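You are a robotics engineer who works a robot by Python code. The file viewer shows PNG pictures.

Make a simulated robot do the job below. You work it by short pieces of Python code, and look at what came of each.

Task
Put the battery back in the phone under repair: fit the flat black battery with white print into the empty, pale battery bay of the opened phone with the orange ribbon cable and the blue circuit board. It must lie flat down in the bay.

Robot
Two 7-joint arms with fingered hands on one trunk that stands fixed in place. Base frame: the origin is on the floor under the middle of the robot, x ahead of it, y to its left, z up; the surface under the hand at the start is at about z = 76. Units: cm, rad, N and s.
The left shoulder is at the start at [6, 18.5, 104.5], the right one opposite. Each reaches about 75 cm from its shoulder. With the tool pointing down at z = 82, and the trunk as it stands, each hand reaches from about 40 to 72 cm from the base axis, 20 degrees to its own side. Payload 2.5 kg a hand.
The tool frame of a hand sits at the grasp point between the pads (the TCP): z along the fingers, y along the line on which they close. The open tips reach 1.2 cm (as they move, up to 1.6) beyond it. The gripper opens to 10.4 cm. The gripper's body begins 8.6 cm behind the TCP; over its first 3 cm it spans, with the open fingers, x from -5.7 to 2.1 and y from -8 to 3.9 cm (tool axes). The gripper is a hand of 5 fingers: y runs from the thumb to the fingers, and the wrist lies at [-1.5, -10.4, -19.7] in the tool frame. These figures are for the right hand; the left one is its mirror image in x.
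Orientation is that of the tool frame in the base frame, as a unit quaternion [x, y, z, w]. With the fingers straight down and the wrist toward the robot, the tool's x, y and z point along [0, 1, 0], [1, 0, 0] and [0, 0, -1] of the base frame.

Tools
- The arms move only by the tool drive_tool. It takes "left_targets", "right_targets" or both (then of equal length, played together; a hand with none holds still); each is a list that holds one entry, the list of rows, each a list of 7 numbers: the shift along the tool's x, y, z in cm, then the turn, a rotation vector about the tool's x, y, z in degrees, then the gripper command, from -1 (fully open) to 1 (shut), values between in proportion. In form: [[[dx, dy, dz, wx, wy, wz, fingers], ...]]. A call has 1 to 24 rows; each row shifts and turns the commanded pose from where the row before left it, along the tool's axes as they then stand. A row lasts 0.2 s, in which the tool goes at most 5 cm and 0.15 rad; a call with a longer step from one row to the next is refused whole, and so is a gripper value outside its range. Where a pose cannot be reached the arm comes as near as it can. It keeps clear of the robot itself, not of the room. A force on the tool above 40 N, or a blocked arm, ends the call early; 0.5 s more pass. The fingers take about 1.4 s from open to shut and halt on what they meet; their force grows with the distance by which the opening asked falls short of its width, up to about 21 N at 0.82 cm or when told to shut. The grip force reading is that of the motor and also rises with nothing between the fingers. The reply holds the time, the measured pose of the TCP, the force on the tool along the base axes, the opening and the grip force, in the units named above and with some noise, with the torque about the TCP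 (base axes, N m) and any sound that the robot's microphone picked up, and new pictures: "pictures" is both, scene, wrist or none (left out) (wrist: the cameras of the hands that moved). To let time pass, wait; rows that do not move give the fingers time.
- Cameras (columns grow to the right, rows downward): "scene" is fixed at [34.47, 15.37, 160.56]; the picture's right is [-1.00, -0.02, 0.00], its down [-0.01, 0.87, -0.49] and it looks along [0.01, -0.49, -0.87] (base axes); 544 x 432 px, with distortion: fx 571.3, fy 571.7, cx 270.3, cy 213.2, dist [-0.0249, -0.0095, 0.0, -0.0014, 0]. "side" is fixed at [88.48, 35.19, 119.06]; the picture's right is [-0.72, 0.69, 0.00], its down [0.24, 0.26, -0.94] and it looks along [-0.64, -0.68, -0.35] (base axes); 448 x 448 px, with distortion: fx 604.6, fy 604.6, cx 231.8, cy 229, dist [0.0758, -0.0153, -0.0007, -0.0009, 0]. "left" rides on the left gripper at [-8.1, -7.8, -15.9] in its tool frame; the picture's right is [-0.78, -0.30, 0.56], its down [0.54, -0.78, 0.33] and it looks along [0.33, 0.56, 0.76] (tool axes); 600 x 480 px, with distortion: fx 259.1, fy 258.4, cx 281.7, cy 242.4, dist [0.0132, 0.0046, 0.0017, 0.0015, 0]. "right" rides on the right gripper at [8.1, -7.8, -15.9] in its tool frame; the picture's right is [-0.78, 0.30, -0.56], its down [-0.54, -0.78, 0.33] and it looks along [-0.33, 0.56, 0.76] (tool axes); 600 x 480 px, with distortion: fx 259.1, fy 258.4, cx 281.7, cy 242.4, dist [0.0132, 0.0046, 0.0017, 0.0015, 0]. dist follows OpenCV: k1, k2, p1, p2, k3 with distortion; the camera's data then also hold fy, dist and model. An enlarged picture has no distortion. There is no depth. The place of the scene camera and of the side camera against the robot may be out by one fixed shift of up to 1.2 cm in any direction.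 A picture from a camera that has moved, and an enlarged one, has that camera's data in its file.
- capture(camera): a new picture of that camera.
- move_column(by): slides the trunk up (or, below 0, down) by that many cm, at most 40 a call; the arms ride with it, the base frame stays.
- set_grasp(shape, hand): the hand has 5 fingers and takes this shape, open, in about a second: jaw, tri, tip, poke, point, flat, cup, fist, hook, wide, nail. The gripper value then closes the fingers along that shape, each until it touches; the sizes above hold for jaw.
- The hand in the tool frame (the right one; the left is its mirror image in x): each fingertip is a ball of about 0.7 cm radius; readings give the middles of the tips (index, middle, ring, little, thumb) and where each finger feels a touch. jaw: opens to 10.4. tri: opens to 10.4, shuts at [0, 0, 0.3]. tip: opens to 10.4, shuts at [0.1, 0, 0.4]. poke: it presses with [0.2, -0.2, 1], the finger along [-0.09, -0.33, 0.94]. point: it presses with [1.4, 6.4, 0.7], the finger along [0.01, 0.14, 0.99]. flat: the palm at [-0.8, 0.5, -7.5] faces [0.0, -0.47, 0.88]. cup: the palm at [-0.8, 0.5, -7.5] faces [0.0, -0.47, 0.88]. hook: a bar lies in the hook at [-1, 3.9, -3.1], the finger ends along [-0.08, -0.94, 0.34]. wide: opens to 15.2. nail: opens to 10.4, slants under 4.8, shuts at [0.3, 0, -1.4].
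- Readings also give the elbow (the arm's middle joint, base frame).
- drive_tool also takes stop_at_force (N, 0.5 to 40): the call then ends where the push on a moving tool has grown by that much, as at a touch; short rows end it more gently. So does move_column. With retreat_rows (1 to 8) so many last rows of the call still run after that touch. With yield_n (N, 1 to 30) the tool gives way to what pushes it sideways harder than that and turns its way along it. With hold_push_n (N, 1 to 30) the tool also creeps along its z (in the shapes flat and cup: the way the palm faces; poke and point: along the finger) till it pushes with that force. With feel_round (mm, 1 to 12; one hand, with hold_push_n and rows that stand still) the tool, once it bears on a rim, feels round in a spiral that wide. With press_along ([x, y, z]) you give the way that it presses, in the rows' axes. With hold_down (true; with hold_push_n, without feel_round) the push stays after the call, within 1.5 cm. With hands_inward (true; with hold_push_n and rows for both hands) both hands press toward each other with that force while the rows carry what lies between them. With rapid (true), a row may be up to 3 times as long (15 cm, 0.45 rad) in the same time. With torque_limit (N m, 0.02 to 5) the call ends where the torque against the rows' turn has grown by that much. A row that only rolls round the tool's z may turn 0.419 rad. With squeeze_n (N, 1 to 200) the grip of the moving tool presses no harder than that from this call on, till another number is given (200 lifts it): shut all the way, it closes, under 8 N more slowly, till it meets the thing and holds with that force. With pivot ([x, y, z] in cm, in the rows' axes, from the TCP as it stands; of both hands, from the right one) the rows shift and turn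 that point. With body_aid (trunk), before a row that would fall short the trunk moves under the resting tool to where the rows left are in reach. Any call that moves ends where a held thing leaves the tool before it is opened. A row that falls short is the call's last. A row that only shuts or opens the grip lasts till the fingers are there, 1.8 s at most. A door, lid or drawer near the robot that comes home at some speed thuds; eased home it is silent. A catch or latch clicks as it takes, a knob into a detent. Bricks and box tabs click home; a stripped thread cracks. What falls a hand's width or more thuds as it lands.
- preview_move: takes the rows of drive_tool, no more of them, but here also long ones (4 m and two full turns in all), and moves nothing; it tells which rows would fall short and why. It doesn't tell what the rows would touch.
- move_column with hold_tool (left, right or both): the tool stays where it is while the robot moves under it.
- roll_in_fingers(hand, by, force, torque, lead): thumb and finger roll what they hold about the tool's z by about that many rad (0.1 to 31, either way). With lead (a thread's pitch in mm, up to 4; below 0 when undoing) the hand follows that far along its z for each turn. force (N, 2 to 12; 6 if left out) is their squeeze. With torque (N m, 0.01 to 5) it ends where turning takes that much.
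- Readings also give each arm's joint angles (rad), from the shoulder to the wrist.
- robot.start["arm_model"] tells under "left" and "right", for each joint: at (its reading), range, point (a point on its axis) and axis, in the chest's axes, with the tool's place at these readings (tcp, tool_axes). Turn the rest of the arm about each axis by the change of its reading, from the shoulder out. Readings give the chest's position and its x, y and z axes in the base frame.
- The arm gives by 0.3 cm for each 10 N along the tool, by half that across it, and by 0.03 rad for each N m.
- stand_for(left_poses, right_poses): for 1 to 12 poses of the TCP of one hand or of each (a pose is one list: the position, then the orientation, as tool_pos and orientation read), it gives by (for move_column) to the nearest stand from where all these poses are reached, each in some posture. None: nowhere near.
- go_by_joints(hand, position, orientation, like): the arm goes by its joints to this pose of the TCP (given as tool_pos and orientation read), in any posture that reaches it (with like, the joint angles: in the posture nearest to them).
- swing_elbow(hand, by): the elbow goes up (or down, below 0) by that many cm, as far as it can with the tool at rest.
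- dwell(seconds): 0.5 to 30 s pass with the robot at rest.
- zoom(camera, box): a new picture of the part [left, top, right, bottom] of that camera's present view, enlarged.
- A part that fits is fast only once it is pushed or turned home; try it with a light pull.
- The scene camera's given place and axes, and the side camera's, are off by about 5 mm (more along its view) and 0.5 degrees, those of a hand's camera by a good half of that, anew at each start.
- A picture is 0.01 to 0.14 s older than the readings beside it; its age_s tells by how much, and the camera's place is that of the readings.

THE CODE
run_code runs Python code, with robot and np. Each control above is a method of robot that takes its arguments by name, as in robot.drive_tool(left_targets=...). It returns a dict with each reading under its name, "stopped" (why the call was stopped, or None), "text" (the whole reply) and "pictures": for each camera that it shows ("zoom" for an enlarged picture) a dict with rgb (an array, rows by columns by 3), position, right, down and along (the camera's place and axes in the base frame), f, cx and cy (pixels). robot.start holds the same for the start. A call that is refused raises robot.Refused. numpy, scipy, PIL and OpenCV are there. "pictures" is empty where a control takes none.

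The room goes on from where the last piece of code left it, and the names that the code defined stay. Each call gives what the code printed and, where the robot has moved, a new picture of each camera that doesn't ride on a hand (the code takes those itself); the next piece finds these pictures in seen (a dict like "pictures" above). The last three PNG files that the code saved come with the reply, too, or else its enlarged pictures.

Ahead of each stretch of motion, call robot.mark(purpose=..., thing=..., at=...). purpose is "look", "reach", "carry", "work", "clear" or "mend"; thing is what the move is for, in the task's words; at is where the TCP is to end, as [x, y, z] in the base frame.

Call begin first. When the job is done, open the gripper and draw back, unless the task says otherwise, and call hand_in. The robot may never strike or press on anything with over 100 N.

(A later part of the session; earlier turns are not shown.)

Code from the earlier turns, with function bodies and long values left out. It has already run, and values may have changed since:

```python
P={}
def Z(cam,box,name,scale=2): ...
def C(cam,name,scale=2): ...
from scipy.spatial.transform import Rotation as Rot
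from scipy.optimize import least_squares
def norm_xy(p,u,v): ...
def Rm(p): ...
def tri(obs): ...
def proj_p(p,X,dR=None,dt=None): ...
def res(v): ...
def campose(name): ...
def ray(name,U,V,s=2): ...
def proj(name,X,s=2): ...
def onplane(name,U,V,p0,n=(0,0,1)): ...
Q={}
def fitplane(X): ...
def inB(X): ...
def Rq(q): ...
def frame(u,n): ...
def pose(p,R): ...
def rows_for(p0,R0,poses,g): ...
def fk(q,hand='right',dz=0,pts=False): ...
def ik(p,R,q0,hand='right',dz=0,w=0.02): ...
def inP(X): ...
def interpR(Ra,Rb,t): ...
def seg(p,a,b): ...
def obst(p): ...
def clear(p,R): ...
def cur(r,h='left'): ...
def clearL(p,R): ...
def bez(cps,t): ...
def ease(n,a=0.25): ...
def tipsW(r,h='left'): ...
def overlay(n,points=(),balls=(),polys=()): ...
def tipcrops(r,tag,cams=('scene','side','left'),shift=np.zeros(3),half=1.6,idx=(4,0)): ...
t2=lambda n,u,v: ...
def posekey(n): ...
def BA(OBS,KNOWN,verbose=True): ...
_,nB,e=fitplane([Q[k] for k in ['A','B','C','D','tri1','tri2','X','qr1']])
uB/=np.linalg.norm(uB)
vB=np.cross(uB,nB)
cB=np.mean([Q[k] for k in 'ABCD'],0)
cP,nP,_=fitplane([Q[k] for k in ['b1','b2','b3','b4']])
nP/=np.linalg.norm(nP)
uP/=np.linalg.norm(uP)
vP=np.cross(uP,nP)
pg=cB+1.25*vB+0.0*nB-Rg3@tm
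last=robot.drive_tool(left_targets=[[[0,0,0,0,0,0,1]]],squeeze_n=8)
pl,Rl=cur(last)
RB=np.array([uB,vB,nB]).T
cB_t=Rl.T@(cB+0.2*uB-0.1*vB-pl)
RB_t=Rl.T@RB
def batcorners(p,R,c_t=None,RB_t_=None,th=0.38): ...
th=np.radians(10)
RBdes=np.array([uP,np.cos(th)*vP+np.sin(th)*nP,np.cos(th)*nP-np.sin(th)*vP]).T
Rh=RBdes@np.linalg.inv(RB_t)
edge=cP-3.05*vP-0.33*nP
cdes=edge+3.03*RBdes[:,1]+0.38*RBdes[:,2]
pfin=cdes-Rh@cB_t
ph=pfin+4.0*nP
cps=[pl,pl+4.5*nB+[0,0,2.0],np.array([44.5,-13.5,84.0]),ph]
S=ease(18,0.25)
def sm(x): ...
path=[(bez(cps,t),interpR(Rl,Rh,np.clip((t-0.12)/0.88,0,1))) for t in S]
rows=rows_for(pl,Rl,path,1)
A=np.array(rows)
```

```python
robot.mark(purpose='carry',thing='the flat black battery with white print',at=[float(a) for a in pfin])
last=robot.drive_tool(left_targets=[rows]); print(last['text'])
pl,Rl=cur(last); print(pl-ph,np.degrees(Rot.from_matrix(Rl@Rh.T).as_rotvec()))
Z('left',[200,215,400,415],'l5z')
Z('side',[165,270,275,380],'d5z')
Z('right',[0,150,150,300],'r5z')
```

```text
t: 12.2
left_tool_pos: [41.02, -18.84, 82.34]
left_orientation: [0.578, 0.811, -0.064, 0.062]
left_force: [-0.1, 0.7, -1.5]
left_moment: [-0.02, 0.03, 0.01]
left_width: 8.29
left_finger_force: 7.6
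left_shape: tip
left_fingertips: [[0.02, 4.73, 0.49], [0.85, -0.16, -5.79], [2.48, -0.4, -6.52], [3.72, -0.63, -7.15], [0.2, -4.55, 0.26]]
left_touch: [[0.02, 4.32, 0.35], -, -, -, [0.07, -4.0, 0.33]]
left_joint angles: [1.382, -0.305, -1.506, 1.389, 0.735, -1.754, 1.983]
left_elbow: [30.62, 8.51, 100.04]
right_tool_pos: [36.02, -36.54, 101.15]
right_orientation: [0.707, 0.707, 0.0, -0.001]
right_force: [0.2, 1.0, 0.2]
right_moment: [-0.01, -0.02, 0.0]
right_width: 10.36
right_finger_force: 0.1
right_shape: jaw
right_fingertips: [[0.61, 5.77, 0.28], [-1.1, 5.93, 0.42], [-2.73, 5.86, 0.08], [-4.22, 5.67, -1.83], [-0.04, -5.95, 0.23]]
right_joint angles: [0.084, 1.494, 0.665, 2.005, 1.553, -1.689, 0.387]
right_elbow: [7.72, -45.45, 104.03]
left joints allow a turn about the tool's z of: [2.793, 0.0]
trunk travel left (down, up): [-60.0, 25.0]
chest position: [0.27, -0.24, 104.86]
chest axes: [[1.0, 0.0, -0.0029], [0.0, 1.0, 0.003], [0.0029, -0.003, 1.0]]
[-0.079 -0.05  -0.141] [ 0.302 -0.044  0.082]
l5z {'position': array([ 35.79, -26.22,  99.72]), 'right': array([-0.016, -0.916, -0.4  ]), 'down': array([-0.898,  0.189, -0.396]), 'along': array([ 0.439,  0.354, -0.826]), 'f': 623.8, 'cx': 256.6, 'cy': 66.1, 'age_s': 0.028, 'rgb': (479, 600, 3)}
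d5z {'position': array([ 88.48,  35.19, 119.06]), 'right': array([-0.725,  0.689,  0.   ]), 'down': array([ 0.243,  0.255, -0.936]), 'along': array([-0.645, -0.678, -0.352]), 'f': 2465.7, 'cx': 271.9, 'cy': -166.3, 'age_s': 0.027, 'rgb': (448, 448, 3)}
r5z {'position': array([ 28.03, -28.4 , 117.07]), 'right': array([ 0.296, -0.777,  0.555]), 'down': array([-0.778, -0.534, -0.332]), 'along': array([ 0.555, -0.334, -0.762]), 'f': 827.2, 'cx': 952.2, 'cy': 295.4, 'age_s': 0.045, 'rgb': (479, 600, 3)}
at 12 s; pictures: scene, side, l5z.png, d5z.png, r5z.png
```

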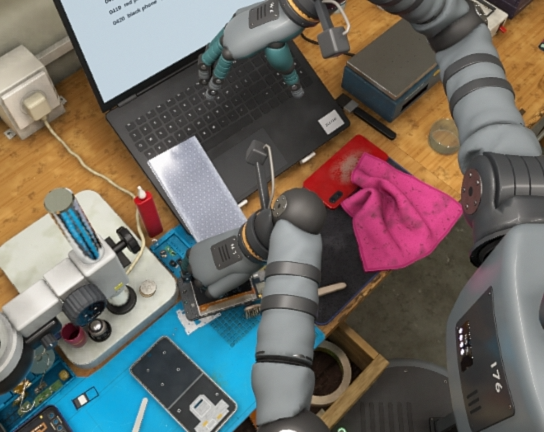

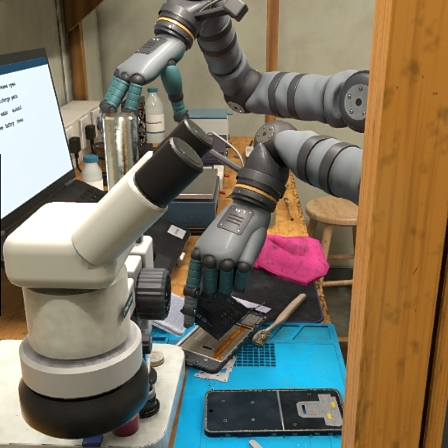

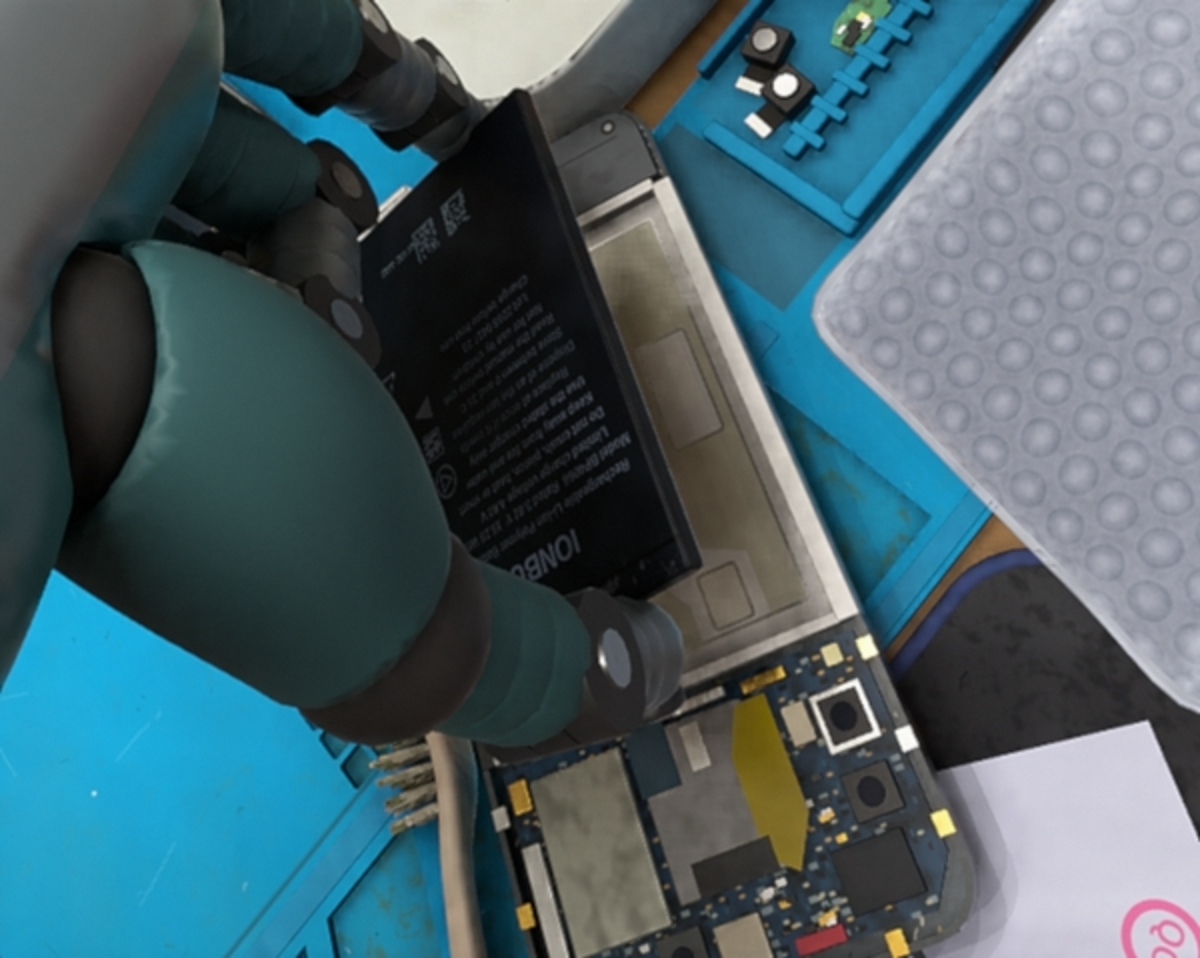

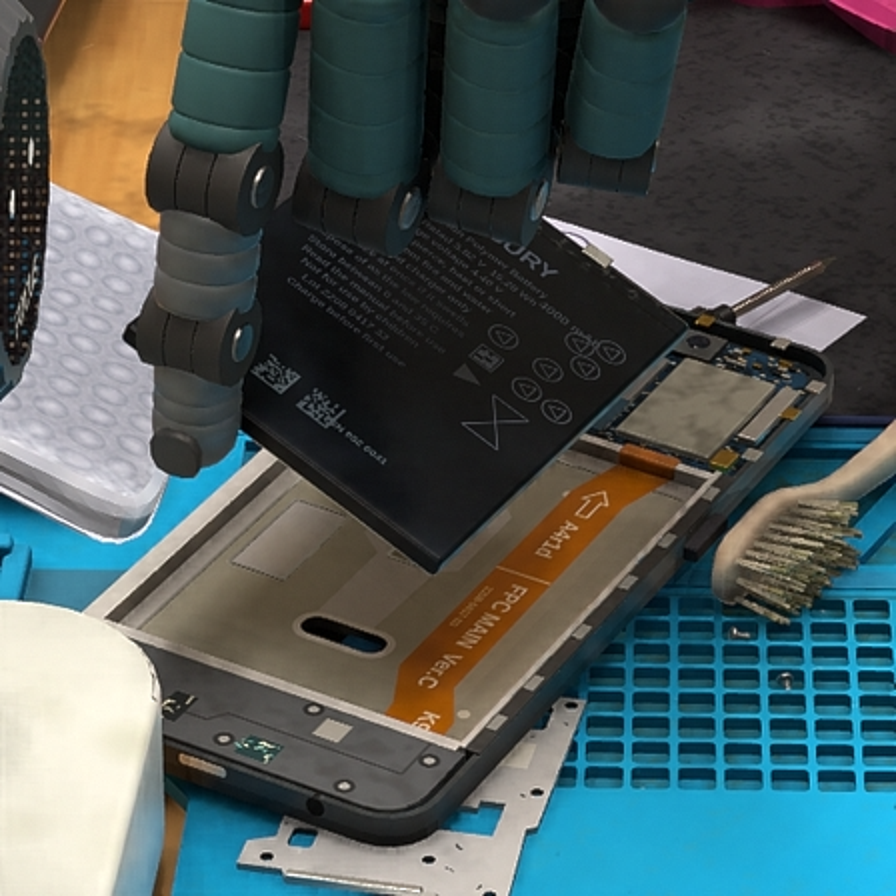

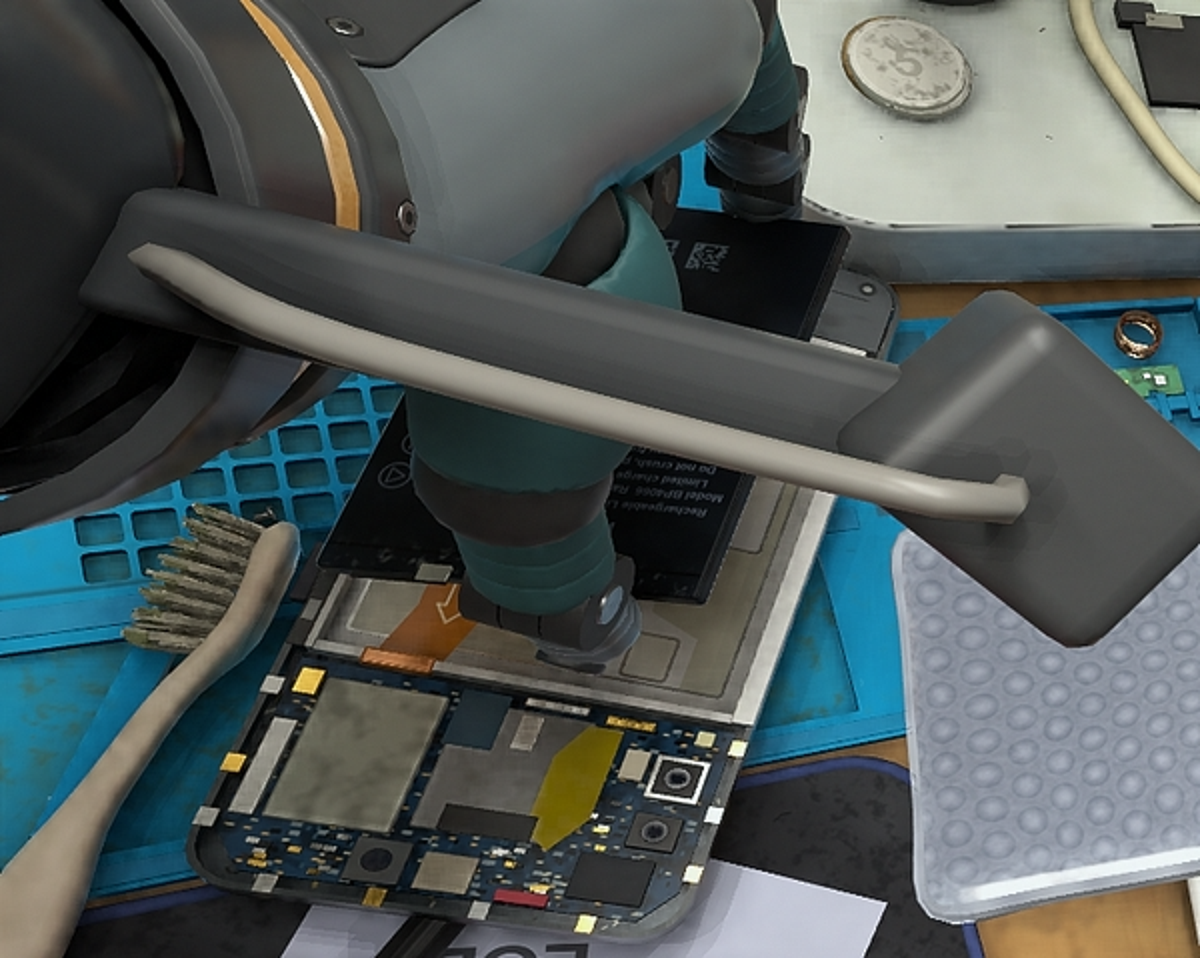

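```python
BM={k:inB(Q[k]) for k in ['A','B','C','D','tri1','tri2','X','qr1','conn']}
FIX={}
_campose=campose
def campose(name):
    R,o,dR,dt=_campose(name)
    if name in FIX:
        d=FIX[name]; Rn=Rot.from_rotvec(d[:3]).as_matrix()@R
        return Rn,o+d[3:],Rot.from_matrix(Rn@Rm(P[name]).T).as_rotvec(),dt+d[3:]
    return R,o,dR,dt
def refix(name,obs):
    def f(d):
        FIX[name]=d
        return np.r_[np.concatenate([proj(name,Q[k])-uv for k,uv in obs.items()])/1.5,d[:3]/0.003,d[3:]/0.12]
    s=least_squares(f,np.zeros(6)); FIX[name]=s.x; print(name,'fix',np.degrees(s.x[:3]),s.x[3:],np.round(s.fun[:-6]*1.5,1))
def fitbat(obs,c0,M0):
    def f(x):
        M=Rot.from_rotvec(x[:3]).as_matrix()@M0; c=c0+x[3:]
        return np.concatenate([proj(n,c+M@BM[k])-uv for n,o in obs.items() for k,uv in o.items()])
    s=least_squares(f,np.zeros(6),loss='soft_l1',f_scale=2); M=Rot.from_rotvec(s.x[:3]).as_matrix()@M0; c=c0+s.x[3:]
    print('res',np.round(s.fun,0)); report(c,M); return c,M
RP=np.array([uP,vP,nP]).T
def report(c,M):
    Ml=RP.T@M
    print('centre in bay frame',inP(c),'tilt %.1f yaw %.2f roll %.2f'%(np.degrees(np.arctan2(Ml[2,1],Ml[1,1])),np.degrees(np.arctan2(Ml[1,0],Ml[0,0])),np.degrees(np.arcsin(Ml[2,0]))))
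    for k,(a,b) in zip('ABCD',[(-1,1),(-1,-1),(1,-1),(1,1)]):
        print(k,inP(c+M@[a*4.135,b*3.03,0]),inP(c+M@[a*4.135,b*3.03,-0.38]))
refix('l5z',{'p1':(607,127),'cam1':(843,717),'pap1':(1148,720)})
refix('r5z',{'p1':(868,289),'cam1':(678,778),'cam3':(375,860),'pap1':(886,903),'arrow':(449,624)})
refix('d5z',{'p2':(223,738),'p3':(314,709),'p4':(344,786),'p5':(429,761),'h2':(428,859),'h4':(537,792),'dot':(463,714),'arrow':(600,490),'cam3':(698,342)})
c5,M5=fitbat({'l5z':{'D':(516,91),'A':(688,568),'qr1':(455,213),'tri1':(445,482)},
 'd5z':{'B':(688,325),'tri1':(503,337),'tri2':(556,412),'X':(495,423),'qr1':(276,374),'conn':(596,256)},
 'r5z':{'D':(838,226),'A':(697,601),'B':(319,566),'qr1':(709,257),'conn':(434,572)}},pl+Rl@cB_t,Rl@RB_t)
for t in tipsW(last)[[0,4]]: print('tip in bat',M5.T@(t-c5),'in bay',inP(t))
Z('side',[165,270,275,380],'d6z')
overlay('d6z',[c5+M5@BM[k] for k in BM])
```

```text
l5z fix [ 0.092 -0.006 -0.04 ] [-0.033  0.056  0.008] [-0.5 -0.6  1.5 -0.6 -1.2  1.1]
r5z fix [-0.025 -0.013  0.12 ] [-0.006 -0.023 -0.023] [ 0.6 -0.1 -0.  -0.   1.6  0.8 -0.4 -0.9 -1.8  0.1]
d5z fix [-0.014  0.    -0.003] [0.002 0.009 0.004] [ 0.3  0.7 -0.6 -0.7  0.2 -1.  -0.7 -1.   0.7  1.2 -0.6  1.2 -0.1 -0.7  2.1  0.2 -1.4 -0.1]
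res [-3. -1.  2.  3. -1.  1.  1.  1. -4. -2. -1.  1. -0. -0.  0. -0. -1.  2. -0.  1.  5.  0. -2. -3. -1. -3. -2. -0.  0.  1.]
centre in bay frame [ 0.097 -0.03   4.257] tilt 21.6 yaw 0.44 roll 0.40
A [-4.068  2.755  5.345] [-4.066  2.895  4.992]
B [-4.009 -2.878  3.112] [-4.007 -2.738  2.759]
C [ 4.261 -2.814  3.169] [ 4.262 -2.674  2.816]
D [4.202 2.819 5.403] [4.203 2.959 5.049]
tip in bat [ 4.536  1.062 -0.256] in bay [4.623 1.086 4.442]
tip in bat [-4.745  1.105  0.02 ] in bay [-4.659  0.954  4.65 ]
d6z {'position': array([ 88.48,  35.19, 119.06]), 'right': array([-0.725,  0.689,  0.   ]), 'down': array([ 0.243,  0.255, -0.936]), 'along': array([-0.645, -0.678, -0.352]), 'f': 2465.7, 'cx': 271.9, 'cy': -166.3, 'age_s': 0.027, 'rgb': (448, 448, 3)}
at 12 s; pictures: d6z.png
```

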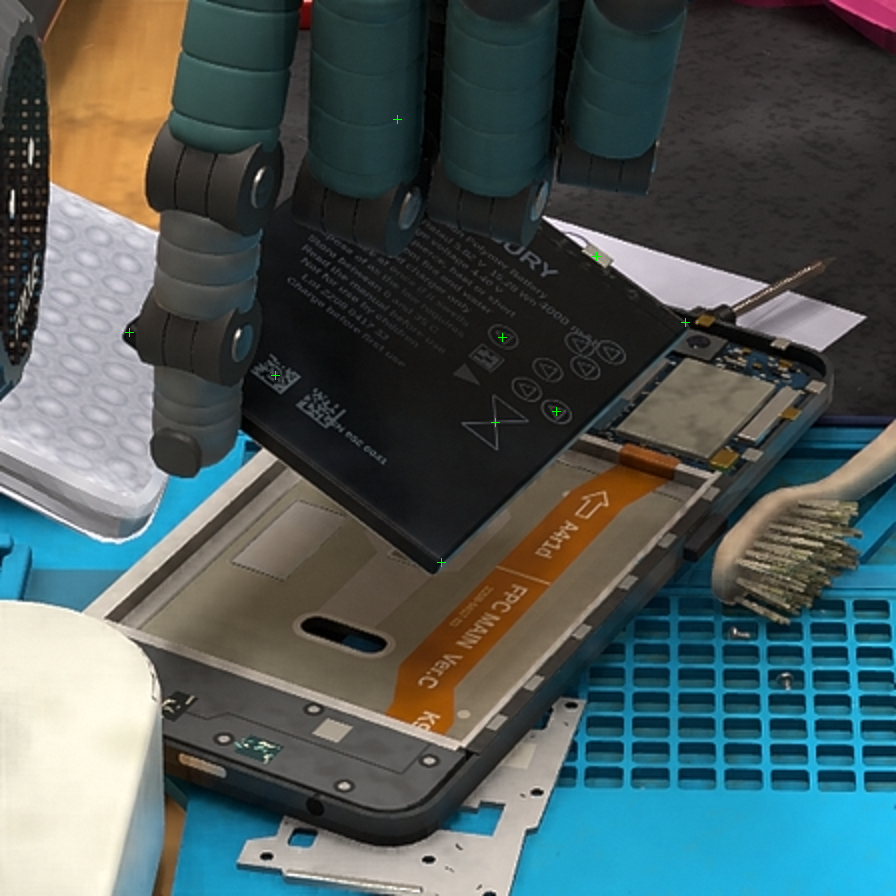

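```python
pl,Rl=cur(last)
Ry=Rot.from_rotvec(np.radians(0.4)*nP).as_matrix()
print('check yaw sign'); report(c5,Ry@M5)
p1=pl-2.1*nP-0.14*vP-0.03*uP; R1=Ry@Rl
path=[(pl+t*(p1-pl),interpR(Rl,R1,t)) for t in (0.2,0.55,0.85,1)]
rows=rows_for(pl,Rl,path,1)
pv=robot.preview_move(left_targets=[rows+rows_for(p1,R1,[(p1-1.6*nP,R1)],1)])['text']; print(pv)
if pv.startswith('every'):
    robot.mark(purpose='carry',thing='the flat black battery with white print',at=[float(a) for a in p1-1.4*nP])
    last=robot.drive_tool(left_targets=[rows]); print(last['text'])
    pl,Rl=cur(last); print(RP.T@(pl-p1),np.degrees(Rot.from_matrix(Rl@R1.T).as_rotvec()))
    Z('left',[200,215,400,415],'l7z')
    Z('side',[175,290,265,380],'d7z')
    Z('right',[0,165,135,300],'r7z')
```

```text
check yaw sign
centre in bay frame [ 0.097 -0.03   4.257] tilt 21.6 yaw 0.04 roll 0.40
A [-4.048  2.784  5.345] [-4.046  2.924  4.992]
B [-4.029 -2.849  3.112] [-4.026 -2.709  2.759]
C [ 4.241 -2.843  3.169] [ 4.244 -2.703  2.816]
D [4.222 2.79  5.403] [4.224 2.93  5.049]
every row is in reach
left fingertips at the last pose, as now bent (base frame): [[45.6, -17.4, 78.0], [40.4, -17.1, 84.2], [39.7, -15.6, 84.6], [39.1, -14.4, 85.0], [36.7, -20.4, 78.5]]
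t: 13.3
left_tool_pos: [41.1, -18.9, 80.27]
left_orientation: [0.575, 0.813, -0.064, 0.063]
left_force: [0.4, 0.0, -0.7]
left_moment: [-0.03, 0.0, -0.01]
left_width: 8.28
left_finger_force: 7.9
left_shape: tip
left_fingertips: [[0.02, 4.73, 0.49], [0.85, -0.16, -5.79], [2.48, -0.4, -6.52], [3.72, -0.63, -7.15], [0.04, -4.36, 0.34]]
left_touch: [[-0.05, 4.35, 0.3], -, -, -, [0.04, -3.97, 0.33]]
left_joint angles: [1.391, -0.311, -1.59, 1.368, 0.768, -1.691, 2.04]
left_elbow: [30.69, 8.53, 100.2]
right_tool_pos: [36.03, -36.55, 101.17]
right_orientation: [0.707, 0.707, 0.0, -0.001]
right_force: [-0.2, -0.7, 0.2]
right_moment: [0.0, -0.03, 0.0]
right_width: 10.36
right_finger_force: 0.1
right_shape: jaw
right_fingertips: [[0.61, 5.77, 0.28], [-1.1, 5.93, 0.42], [-2.73, 5.86, 0.08], [-4.22, 5.67, -1.83], [-0.04, -5.95, 0.23]]
right_joint angles: [0.086, 1.499, 0.665, 2.002, 1.557, -1.689, 0.387]
right_elbow: [7.72, -45.45, 104.03]
left joints allow a turn about the tool's z of: [1.571, 0.0]
trunk travel left (down, up): [-60.0, 25.0]
chest position: [0.36, -0.32, 104.83]
chest axes: [[1.0, 0.0, -0.003], [0.0, 1.0, 0.003], [0.003, -0.003, 1.0]]
[0.152 0.109 0.031] [-0.078 -0.082  0.02 ]
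l7z {'position': array([ 35.79, -26.28,  97.6 ]), 'right': array([-0.006, -0.916, -0.402]), 'down': array([-0.9  ,  0.18 , -0.397]), 'along': array([ 0.436,  0.359, -0.825]), 'f': 623.8, 'cx': 256.6, 'cy': 66.1, 'age_s': 0.023, 'rgb': (479, 600, 3)}
d7z {'position': array([ 88.48,  35.19, 119.06]), 'right': array([-0.725,  0.689,  0.   ]), 'down': array([ 0.243,  0.255, -0.936]), 'along': array([-0.645, -0.678, -0.352]), 'f': 3012.6, 'cx': 282.5, 'cy': -302.5, 'age_s': 0.055, 'rgb': (448, 448, 3)}
r7z {'position': array([ 28.05, -28.39, 117.08]), 'right': array([ 0.296, -0.777,  0.556]), 'down': array([-0.778, -0.534, -0.332]), 'along': array([ 0.555, -0.334, -0.762]), 'f': 919.7, 'cx': 1051.3, 'cy': 275.2, 'age_s': 0.039, 'rgb': (479, 600, 3)}
at 13 s; pictures: scene, side, l7z.png, d7z.png, r7z.png
```

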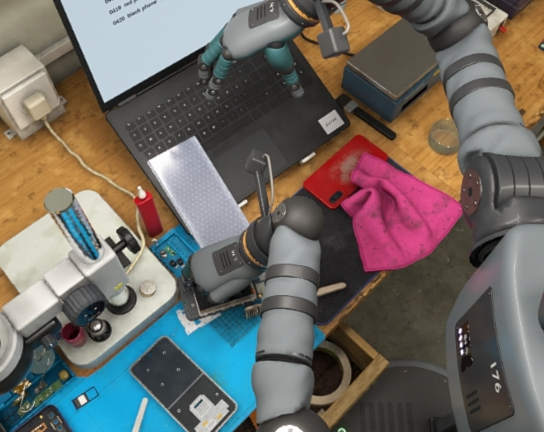

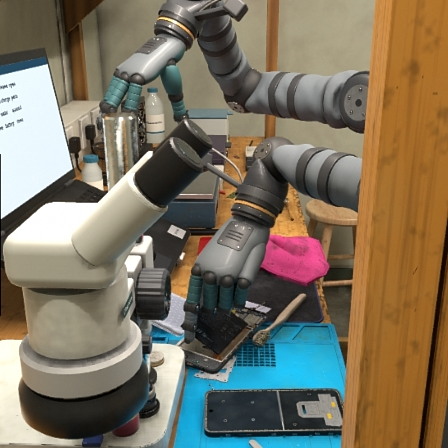

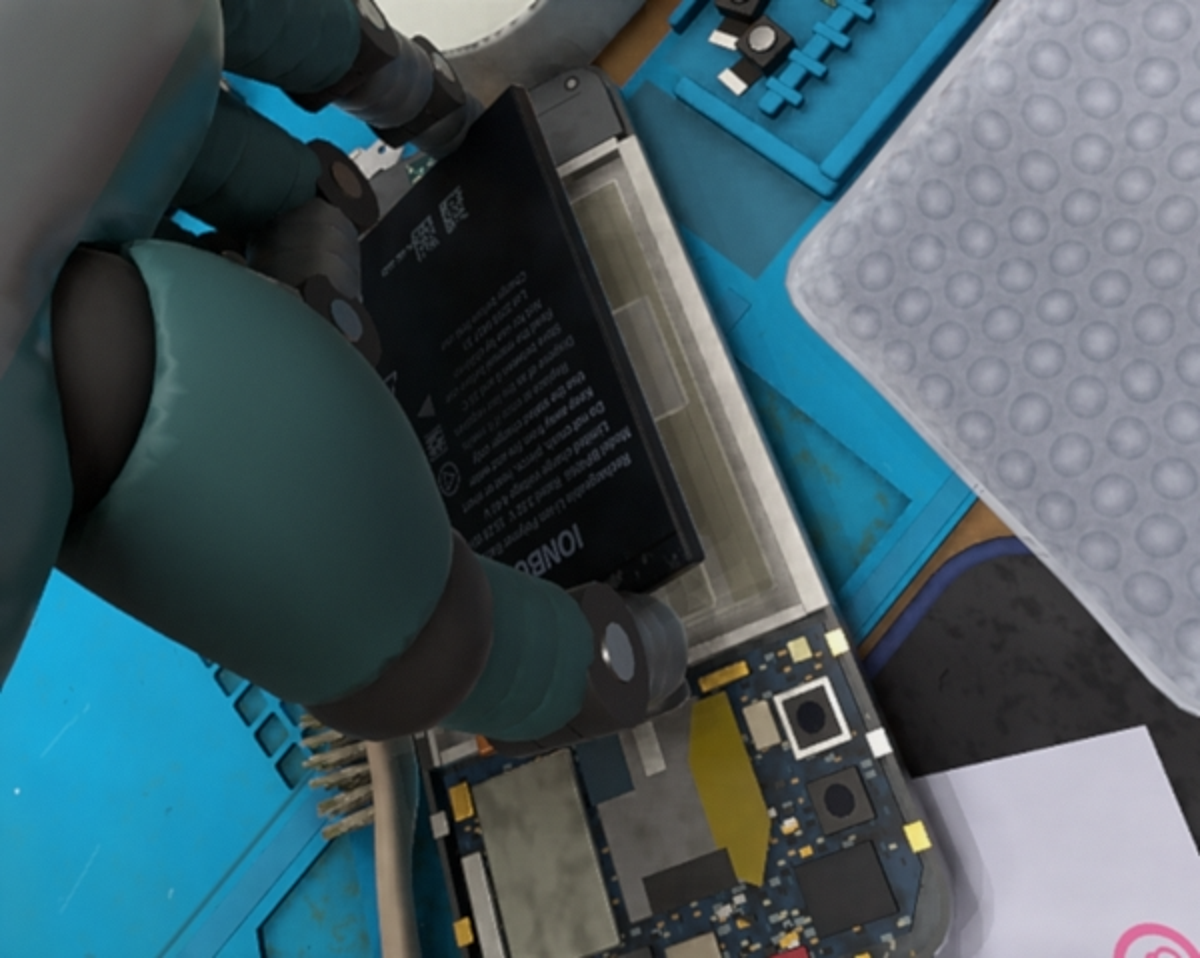

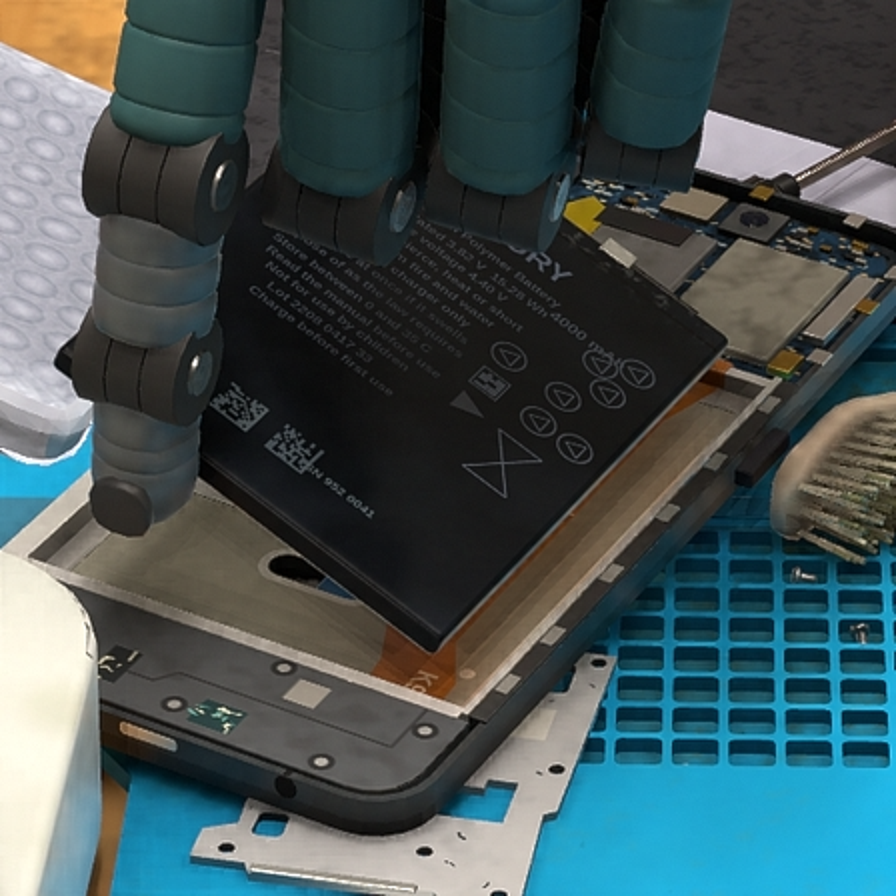

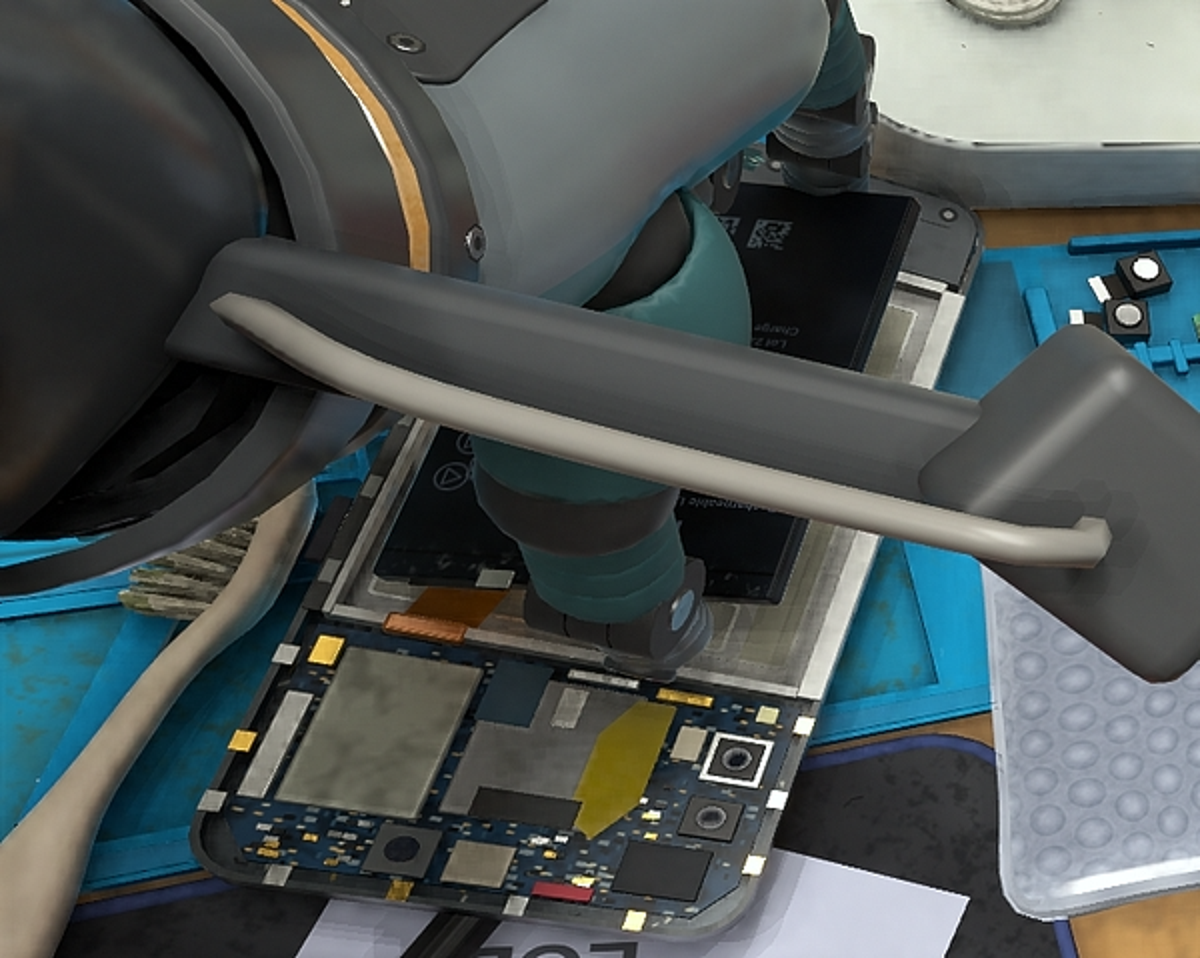

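```python
refix('l7z',{'p1':(571,83),'cam1':(811,717),'pap1':(1145,726)})
refix('r7z',{'p1':(948,214),'cam1':(736,759),'cam3':(399,849),'pap1':(969,897)})
refix('d7z',{'p2':(173,704),'p3':(283,667),'p4':(320,761),'p5':(425,730),'h2':(424,851),'h4':(557,769),'dot':(467,674),'cam3':(754,218)})
c7,M7=fitbat({'l7z':{'D':(513,87),'A':(691,561),'qr1':(453,210),'tri1':(447,478)},
 'd7z':{'B':(726,338),'C':(436,638),'tri1':(509,355),'tri2':(575,448),'X':(502,463),'qr1':(239,408),'conn':(618,252)},
 'r7z':{'D':(908,196),'A':(769,601),'B':(376,572),'qr1':(769,234),'conn':(495,577)}},c5-2.1*nP,M5)
print('with side camera only, and hand cameras only:')
fitbat({'d7z':{'B':(726,338),'C':(436,638),'tri1':(509,355),'tri2':(575,448),'X':(502,463),'qr1':(239,408),'conn':(618,252)},'r7z':{'qr1':(769,234),'conn':(495,577)}},c7,M7)
for t in tipsW(last)[[0,4]]: print('tip in bat',M7.T@(t-c7),'in bay',inP(t))
print([inP(Q[k]) for k in ['b1','b2','b3','b4']]); print(BM)
tipcrops(last,'T7',cams=('side','left','right'))
```

```text
l7z fix [ 0.034 -0.032 -0.04 ] [ 0.006  0.012 -0.017] [ 0.1 -0.5  0.8  0.3 -0.8  0.1]
r7z fix [-0.033 -0.018  0.079] [-0.006 -0.024 -0.07 ] [ 0.2 -0.5  0.  -0.8  1.1  1.7 -1.6 -0.6]
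d7z fix [-0.01  -0.011  0.045] [-0.08  -0.001 -0.021] [ 0.5 -0.4  0.7 -0.5  1.2 -0.7 -0.8 -0.2  0.6  1.3 -0.6  1.3 -0.5 -1.4 -1.1  0.5]
res [-3. -1.  1.  1.  1.  0.  3.  1. -1. -3.  5.  1. -1.  1. -1.  0. -0. -0. -1. -1. -0.  1.  4.  0. -2. -3. -3. -1.  0. -1. -1.  2.]
centre in bay frame [ 0.181 -0.058  2.109] tilt 22.7 yaw -0.79 roll 0.63
A [-3.927  2.794  3.233] [-3.921  2.941  2.882]
B [-3.979 -2.796  0.894] [-3.973 -2.649  0.543]
C [ 4.29  -2.91   0.985] [ 4.296 -2.764  0.634]
D [4.341 2.68  3.324] [4.347 2.827 2.974]
with side camera only, and hand cameras only:
res [-0. -3.  4.  1. -1.  1. -1.  0. -0. -0. -1. -1.  1.  1.  1. -1. -2.  1.]
centre in bay frame [ 0.182 -0.061  2.119] tilt 22.9 yaw -0.56 roll 0.59
A [-3.938  2.77   3.256] [-3.933  2.918  2.906]
B [-3.968 -2.812  0.897] [-3.963 -2.664  0.547]
C [ 4.301 -2.893  0.982] [ 4.306 -2.745  0.632]
D [4.331 2.689 3.341] [4.336 2.837 2.991]
tip in bat [ 4.551  1.139 -0.239] in bay [4.745 1.022 2.378]
tip in bat [-4.537  1.208 -0.008] in bay [-4.344  1.122  2.517]
[array([4.325, 3.263, 0.033]), array([-4.348,  3.258, -0.038]), array([-4.331, -3.258,  0.026]), array([ 4.354, -3.263, -0.02 ])]
{'A': array([-4.125,  2.991, -0.001]), 'B': array([-4.093, -2.991,  0.016]), 'C': array([ 4.107, -3.031, -0.023]), 'D': array([4.111, 3.031, 0.007]), 'tri1': array([-0.997, -1.078,  0.043]), 'tri2': array([-0.291, -2.583,  0.038]), 'X': array([ 0.795, -2.029,  0.037]), 'qr1': array([2.99 , 0.926, 0.07 ]), 'conn': array([-4.116, -1.143,  0.064])}
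at 13 s; pictures: tipsT7.png
```

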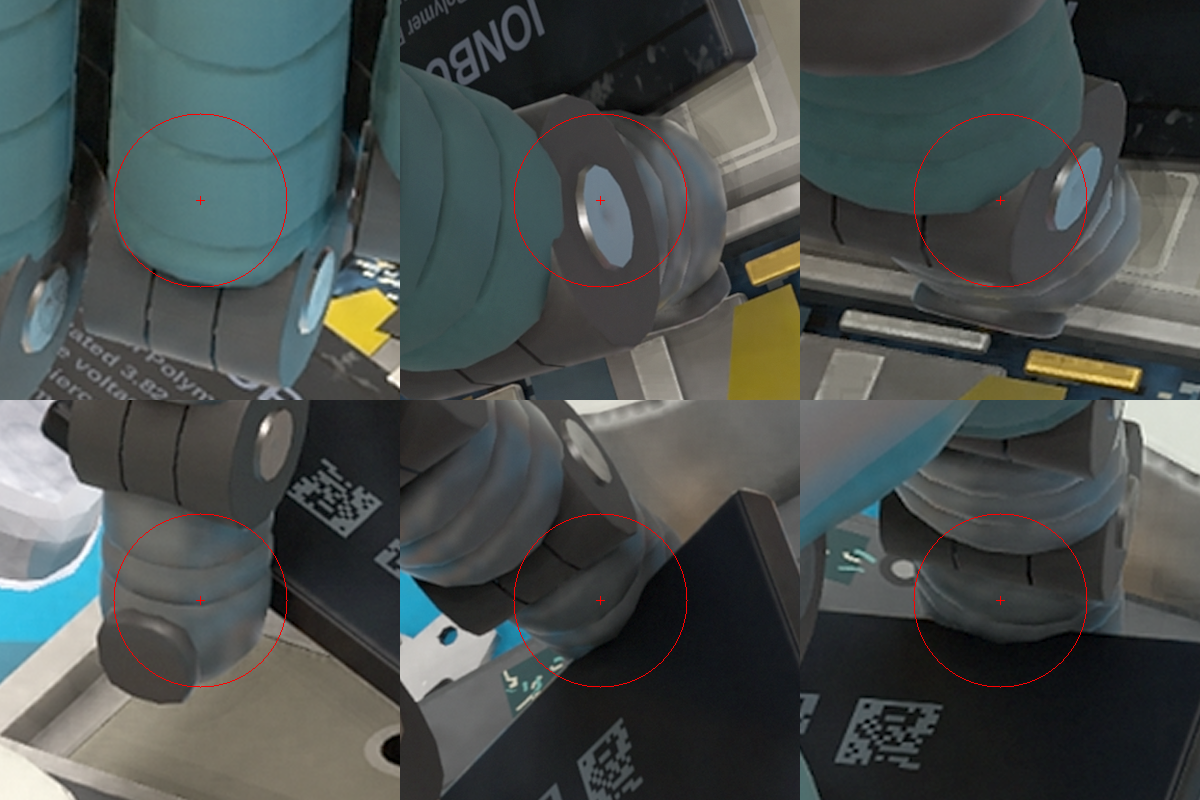

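```python
pl,Rl=cur(last)
Ry=Rot.from_rotvec(-np.radians(0.6)*nP).as_matrix(); R1=Ry@Rl
lat=-0.15*uP-0.12*vP
path=[(pl+lat*a-d*nP,interpR(Rl,R1,a)) for a,d in [(0.6,0.12),(1,0.32),(1,0.62),(1,0.92),(1,1.2),(1,1.42)]]
p1=path[-1][0]
rows=rows_for(pl,Rl,path,1)
pv=robot.preview_move(left_targets=[rows])['text']; print(pv)
if pv.startswith('every'):
    robot.mark(purpose='carry',thing='the flat black battery with white print',at=[float(a) for a in p1])
    last=robot.drive_tool(left_targets=[rows],stop_at_force=3.5); print(last['text'])
    pl,Rl=cur(last); print(RP.T@(pl-p1),np.degrees(Rot.from_matrix(Rl@R1.T).as_rotvec()))
    Z('left',[200,215,400,415],'l8z')
    Z('side',[175,290,265,380],'d8z')
    Z('right',[0,165,135,300],'r8z')
```

```text
every row is in reach
left fingertips at the last pose, as now bent (base frame): [[45.4, -17.4, 78.2], [40.2, -17.0, 84.4], [39.5, -15.5, 84.8], [38.9, -14.3, 85.2], [36.6, -20.3, 78.7]]
t: 14.8
left_tool_pos: [40.86, -18.77, 78.84]
left_orientation: [0.578, 0.811, -0.064, 0.064]
left_force: [-0.1, -0.4, 0.5]
left_moment: [-0.01, 0.01, 0.03]
left_width: 8.24
left_finger_force: 8.3
left_shape: tip
left_fingertips: [[0.02, 4.73, 0.49], [0.85, -0.16, -5.79], [2.48, -0.4, -6.52], [3.72, -0.63, -7.15], [0.04, -4.36, 0.34]]
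left_touch: [[-0.01, 4.29, 0.28], -, -, -, [-0.01, -4.05, 0.31]]
left_joint angles: [1.361, -0.304, -1.616, 1.375, 0.745, -1.672, 2.049]
left_elbow: [30.47, 8.66, 99.3]
right_tool_pos: [36.03, -36.55, 101.15]
right_orientation: [0.707, 0.707, 0.0, -0.001]
right_force: [0.4, 0.4, 0.4]
right_moment: [0.04, 0.0, 0.0]
right_width: 10.36
right_finger_force: 0.1
right_shape: jaw
right_fingertips: [[0.61, 5.77, 0.28], [-1.1, 5.93, 0.42], [-2.73, 5.86, 0.08], [-4.22, 5.67, -1.83], [-0.04, -5.95, 0.23]]
right_joint angles: [0.086, 1.499, 0.665, 2.002, 1.557, -1.689, 0.387]
right_elbow: [7.72, -45.45, 104.03]
left joints allow a turn about the tool's z of: [1.571, 0.0]
trunk travel left (down, up): [-60.0, 25.0]
chest position: [0.35, -0.33, 104.83]
chest axes: [[1.0, 0.0, -0.003], [0.0, 1.0, 0.003], [0.003, -0.003, 1.0]]
[ 0.009 -0.157 -0.002] [-0.052 -0.092  0.195]
l8z {'position': array([ 35.42, -26.12,  96.13]), 'right': array([-0.015, -0.915, -0.403]), 'down': array([-0.898,  0.19 , -0.396]), 'along': array([ 0.439,  0.356, -0.825]), 'f': 623.8, 'cx': 256.6, 'cy': 66.1, 'age_s': 0.029, 'rgb': (479, 600, 3)}
d8z {'position': array([ 88.48,  35.19, 119.06]), 'right': array([-0.725,  0.689,  0.   ]), 'down': array([ 0.243,  0.255, -0.936]), 'along': array([-0.645, -0.678, -0.352]), 'f': 3012.6, 'cx': 282.5, 'cy': -302.5, 'age_s': 0.028, 'rgb': (448, 448, 3)}
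r8z {'position': array([ 28.05, -28.4 , 117.07]), 'right': array([ 0.296, -0.777,  0.556]), 'down': array([-0.778, -0.534, -0.332]), 'along': array([ 0.555, -0.334, -0.762]), 'f': 919.7, 'cx': 1051.3, 'cy': 275.2, 'age_s': 0.046, 'rgb': (479, 600, 3)}
at 15 s; pictures: scene, side, l8z.png, d8z.png, r8z.png
```

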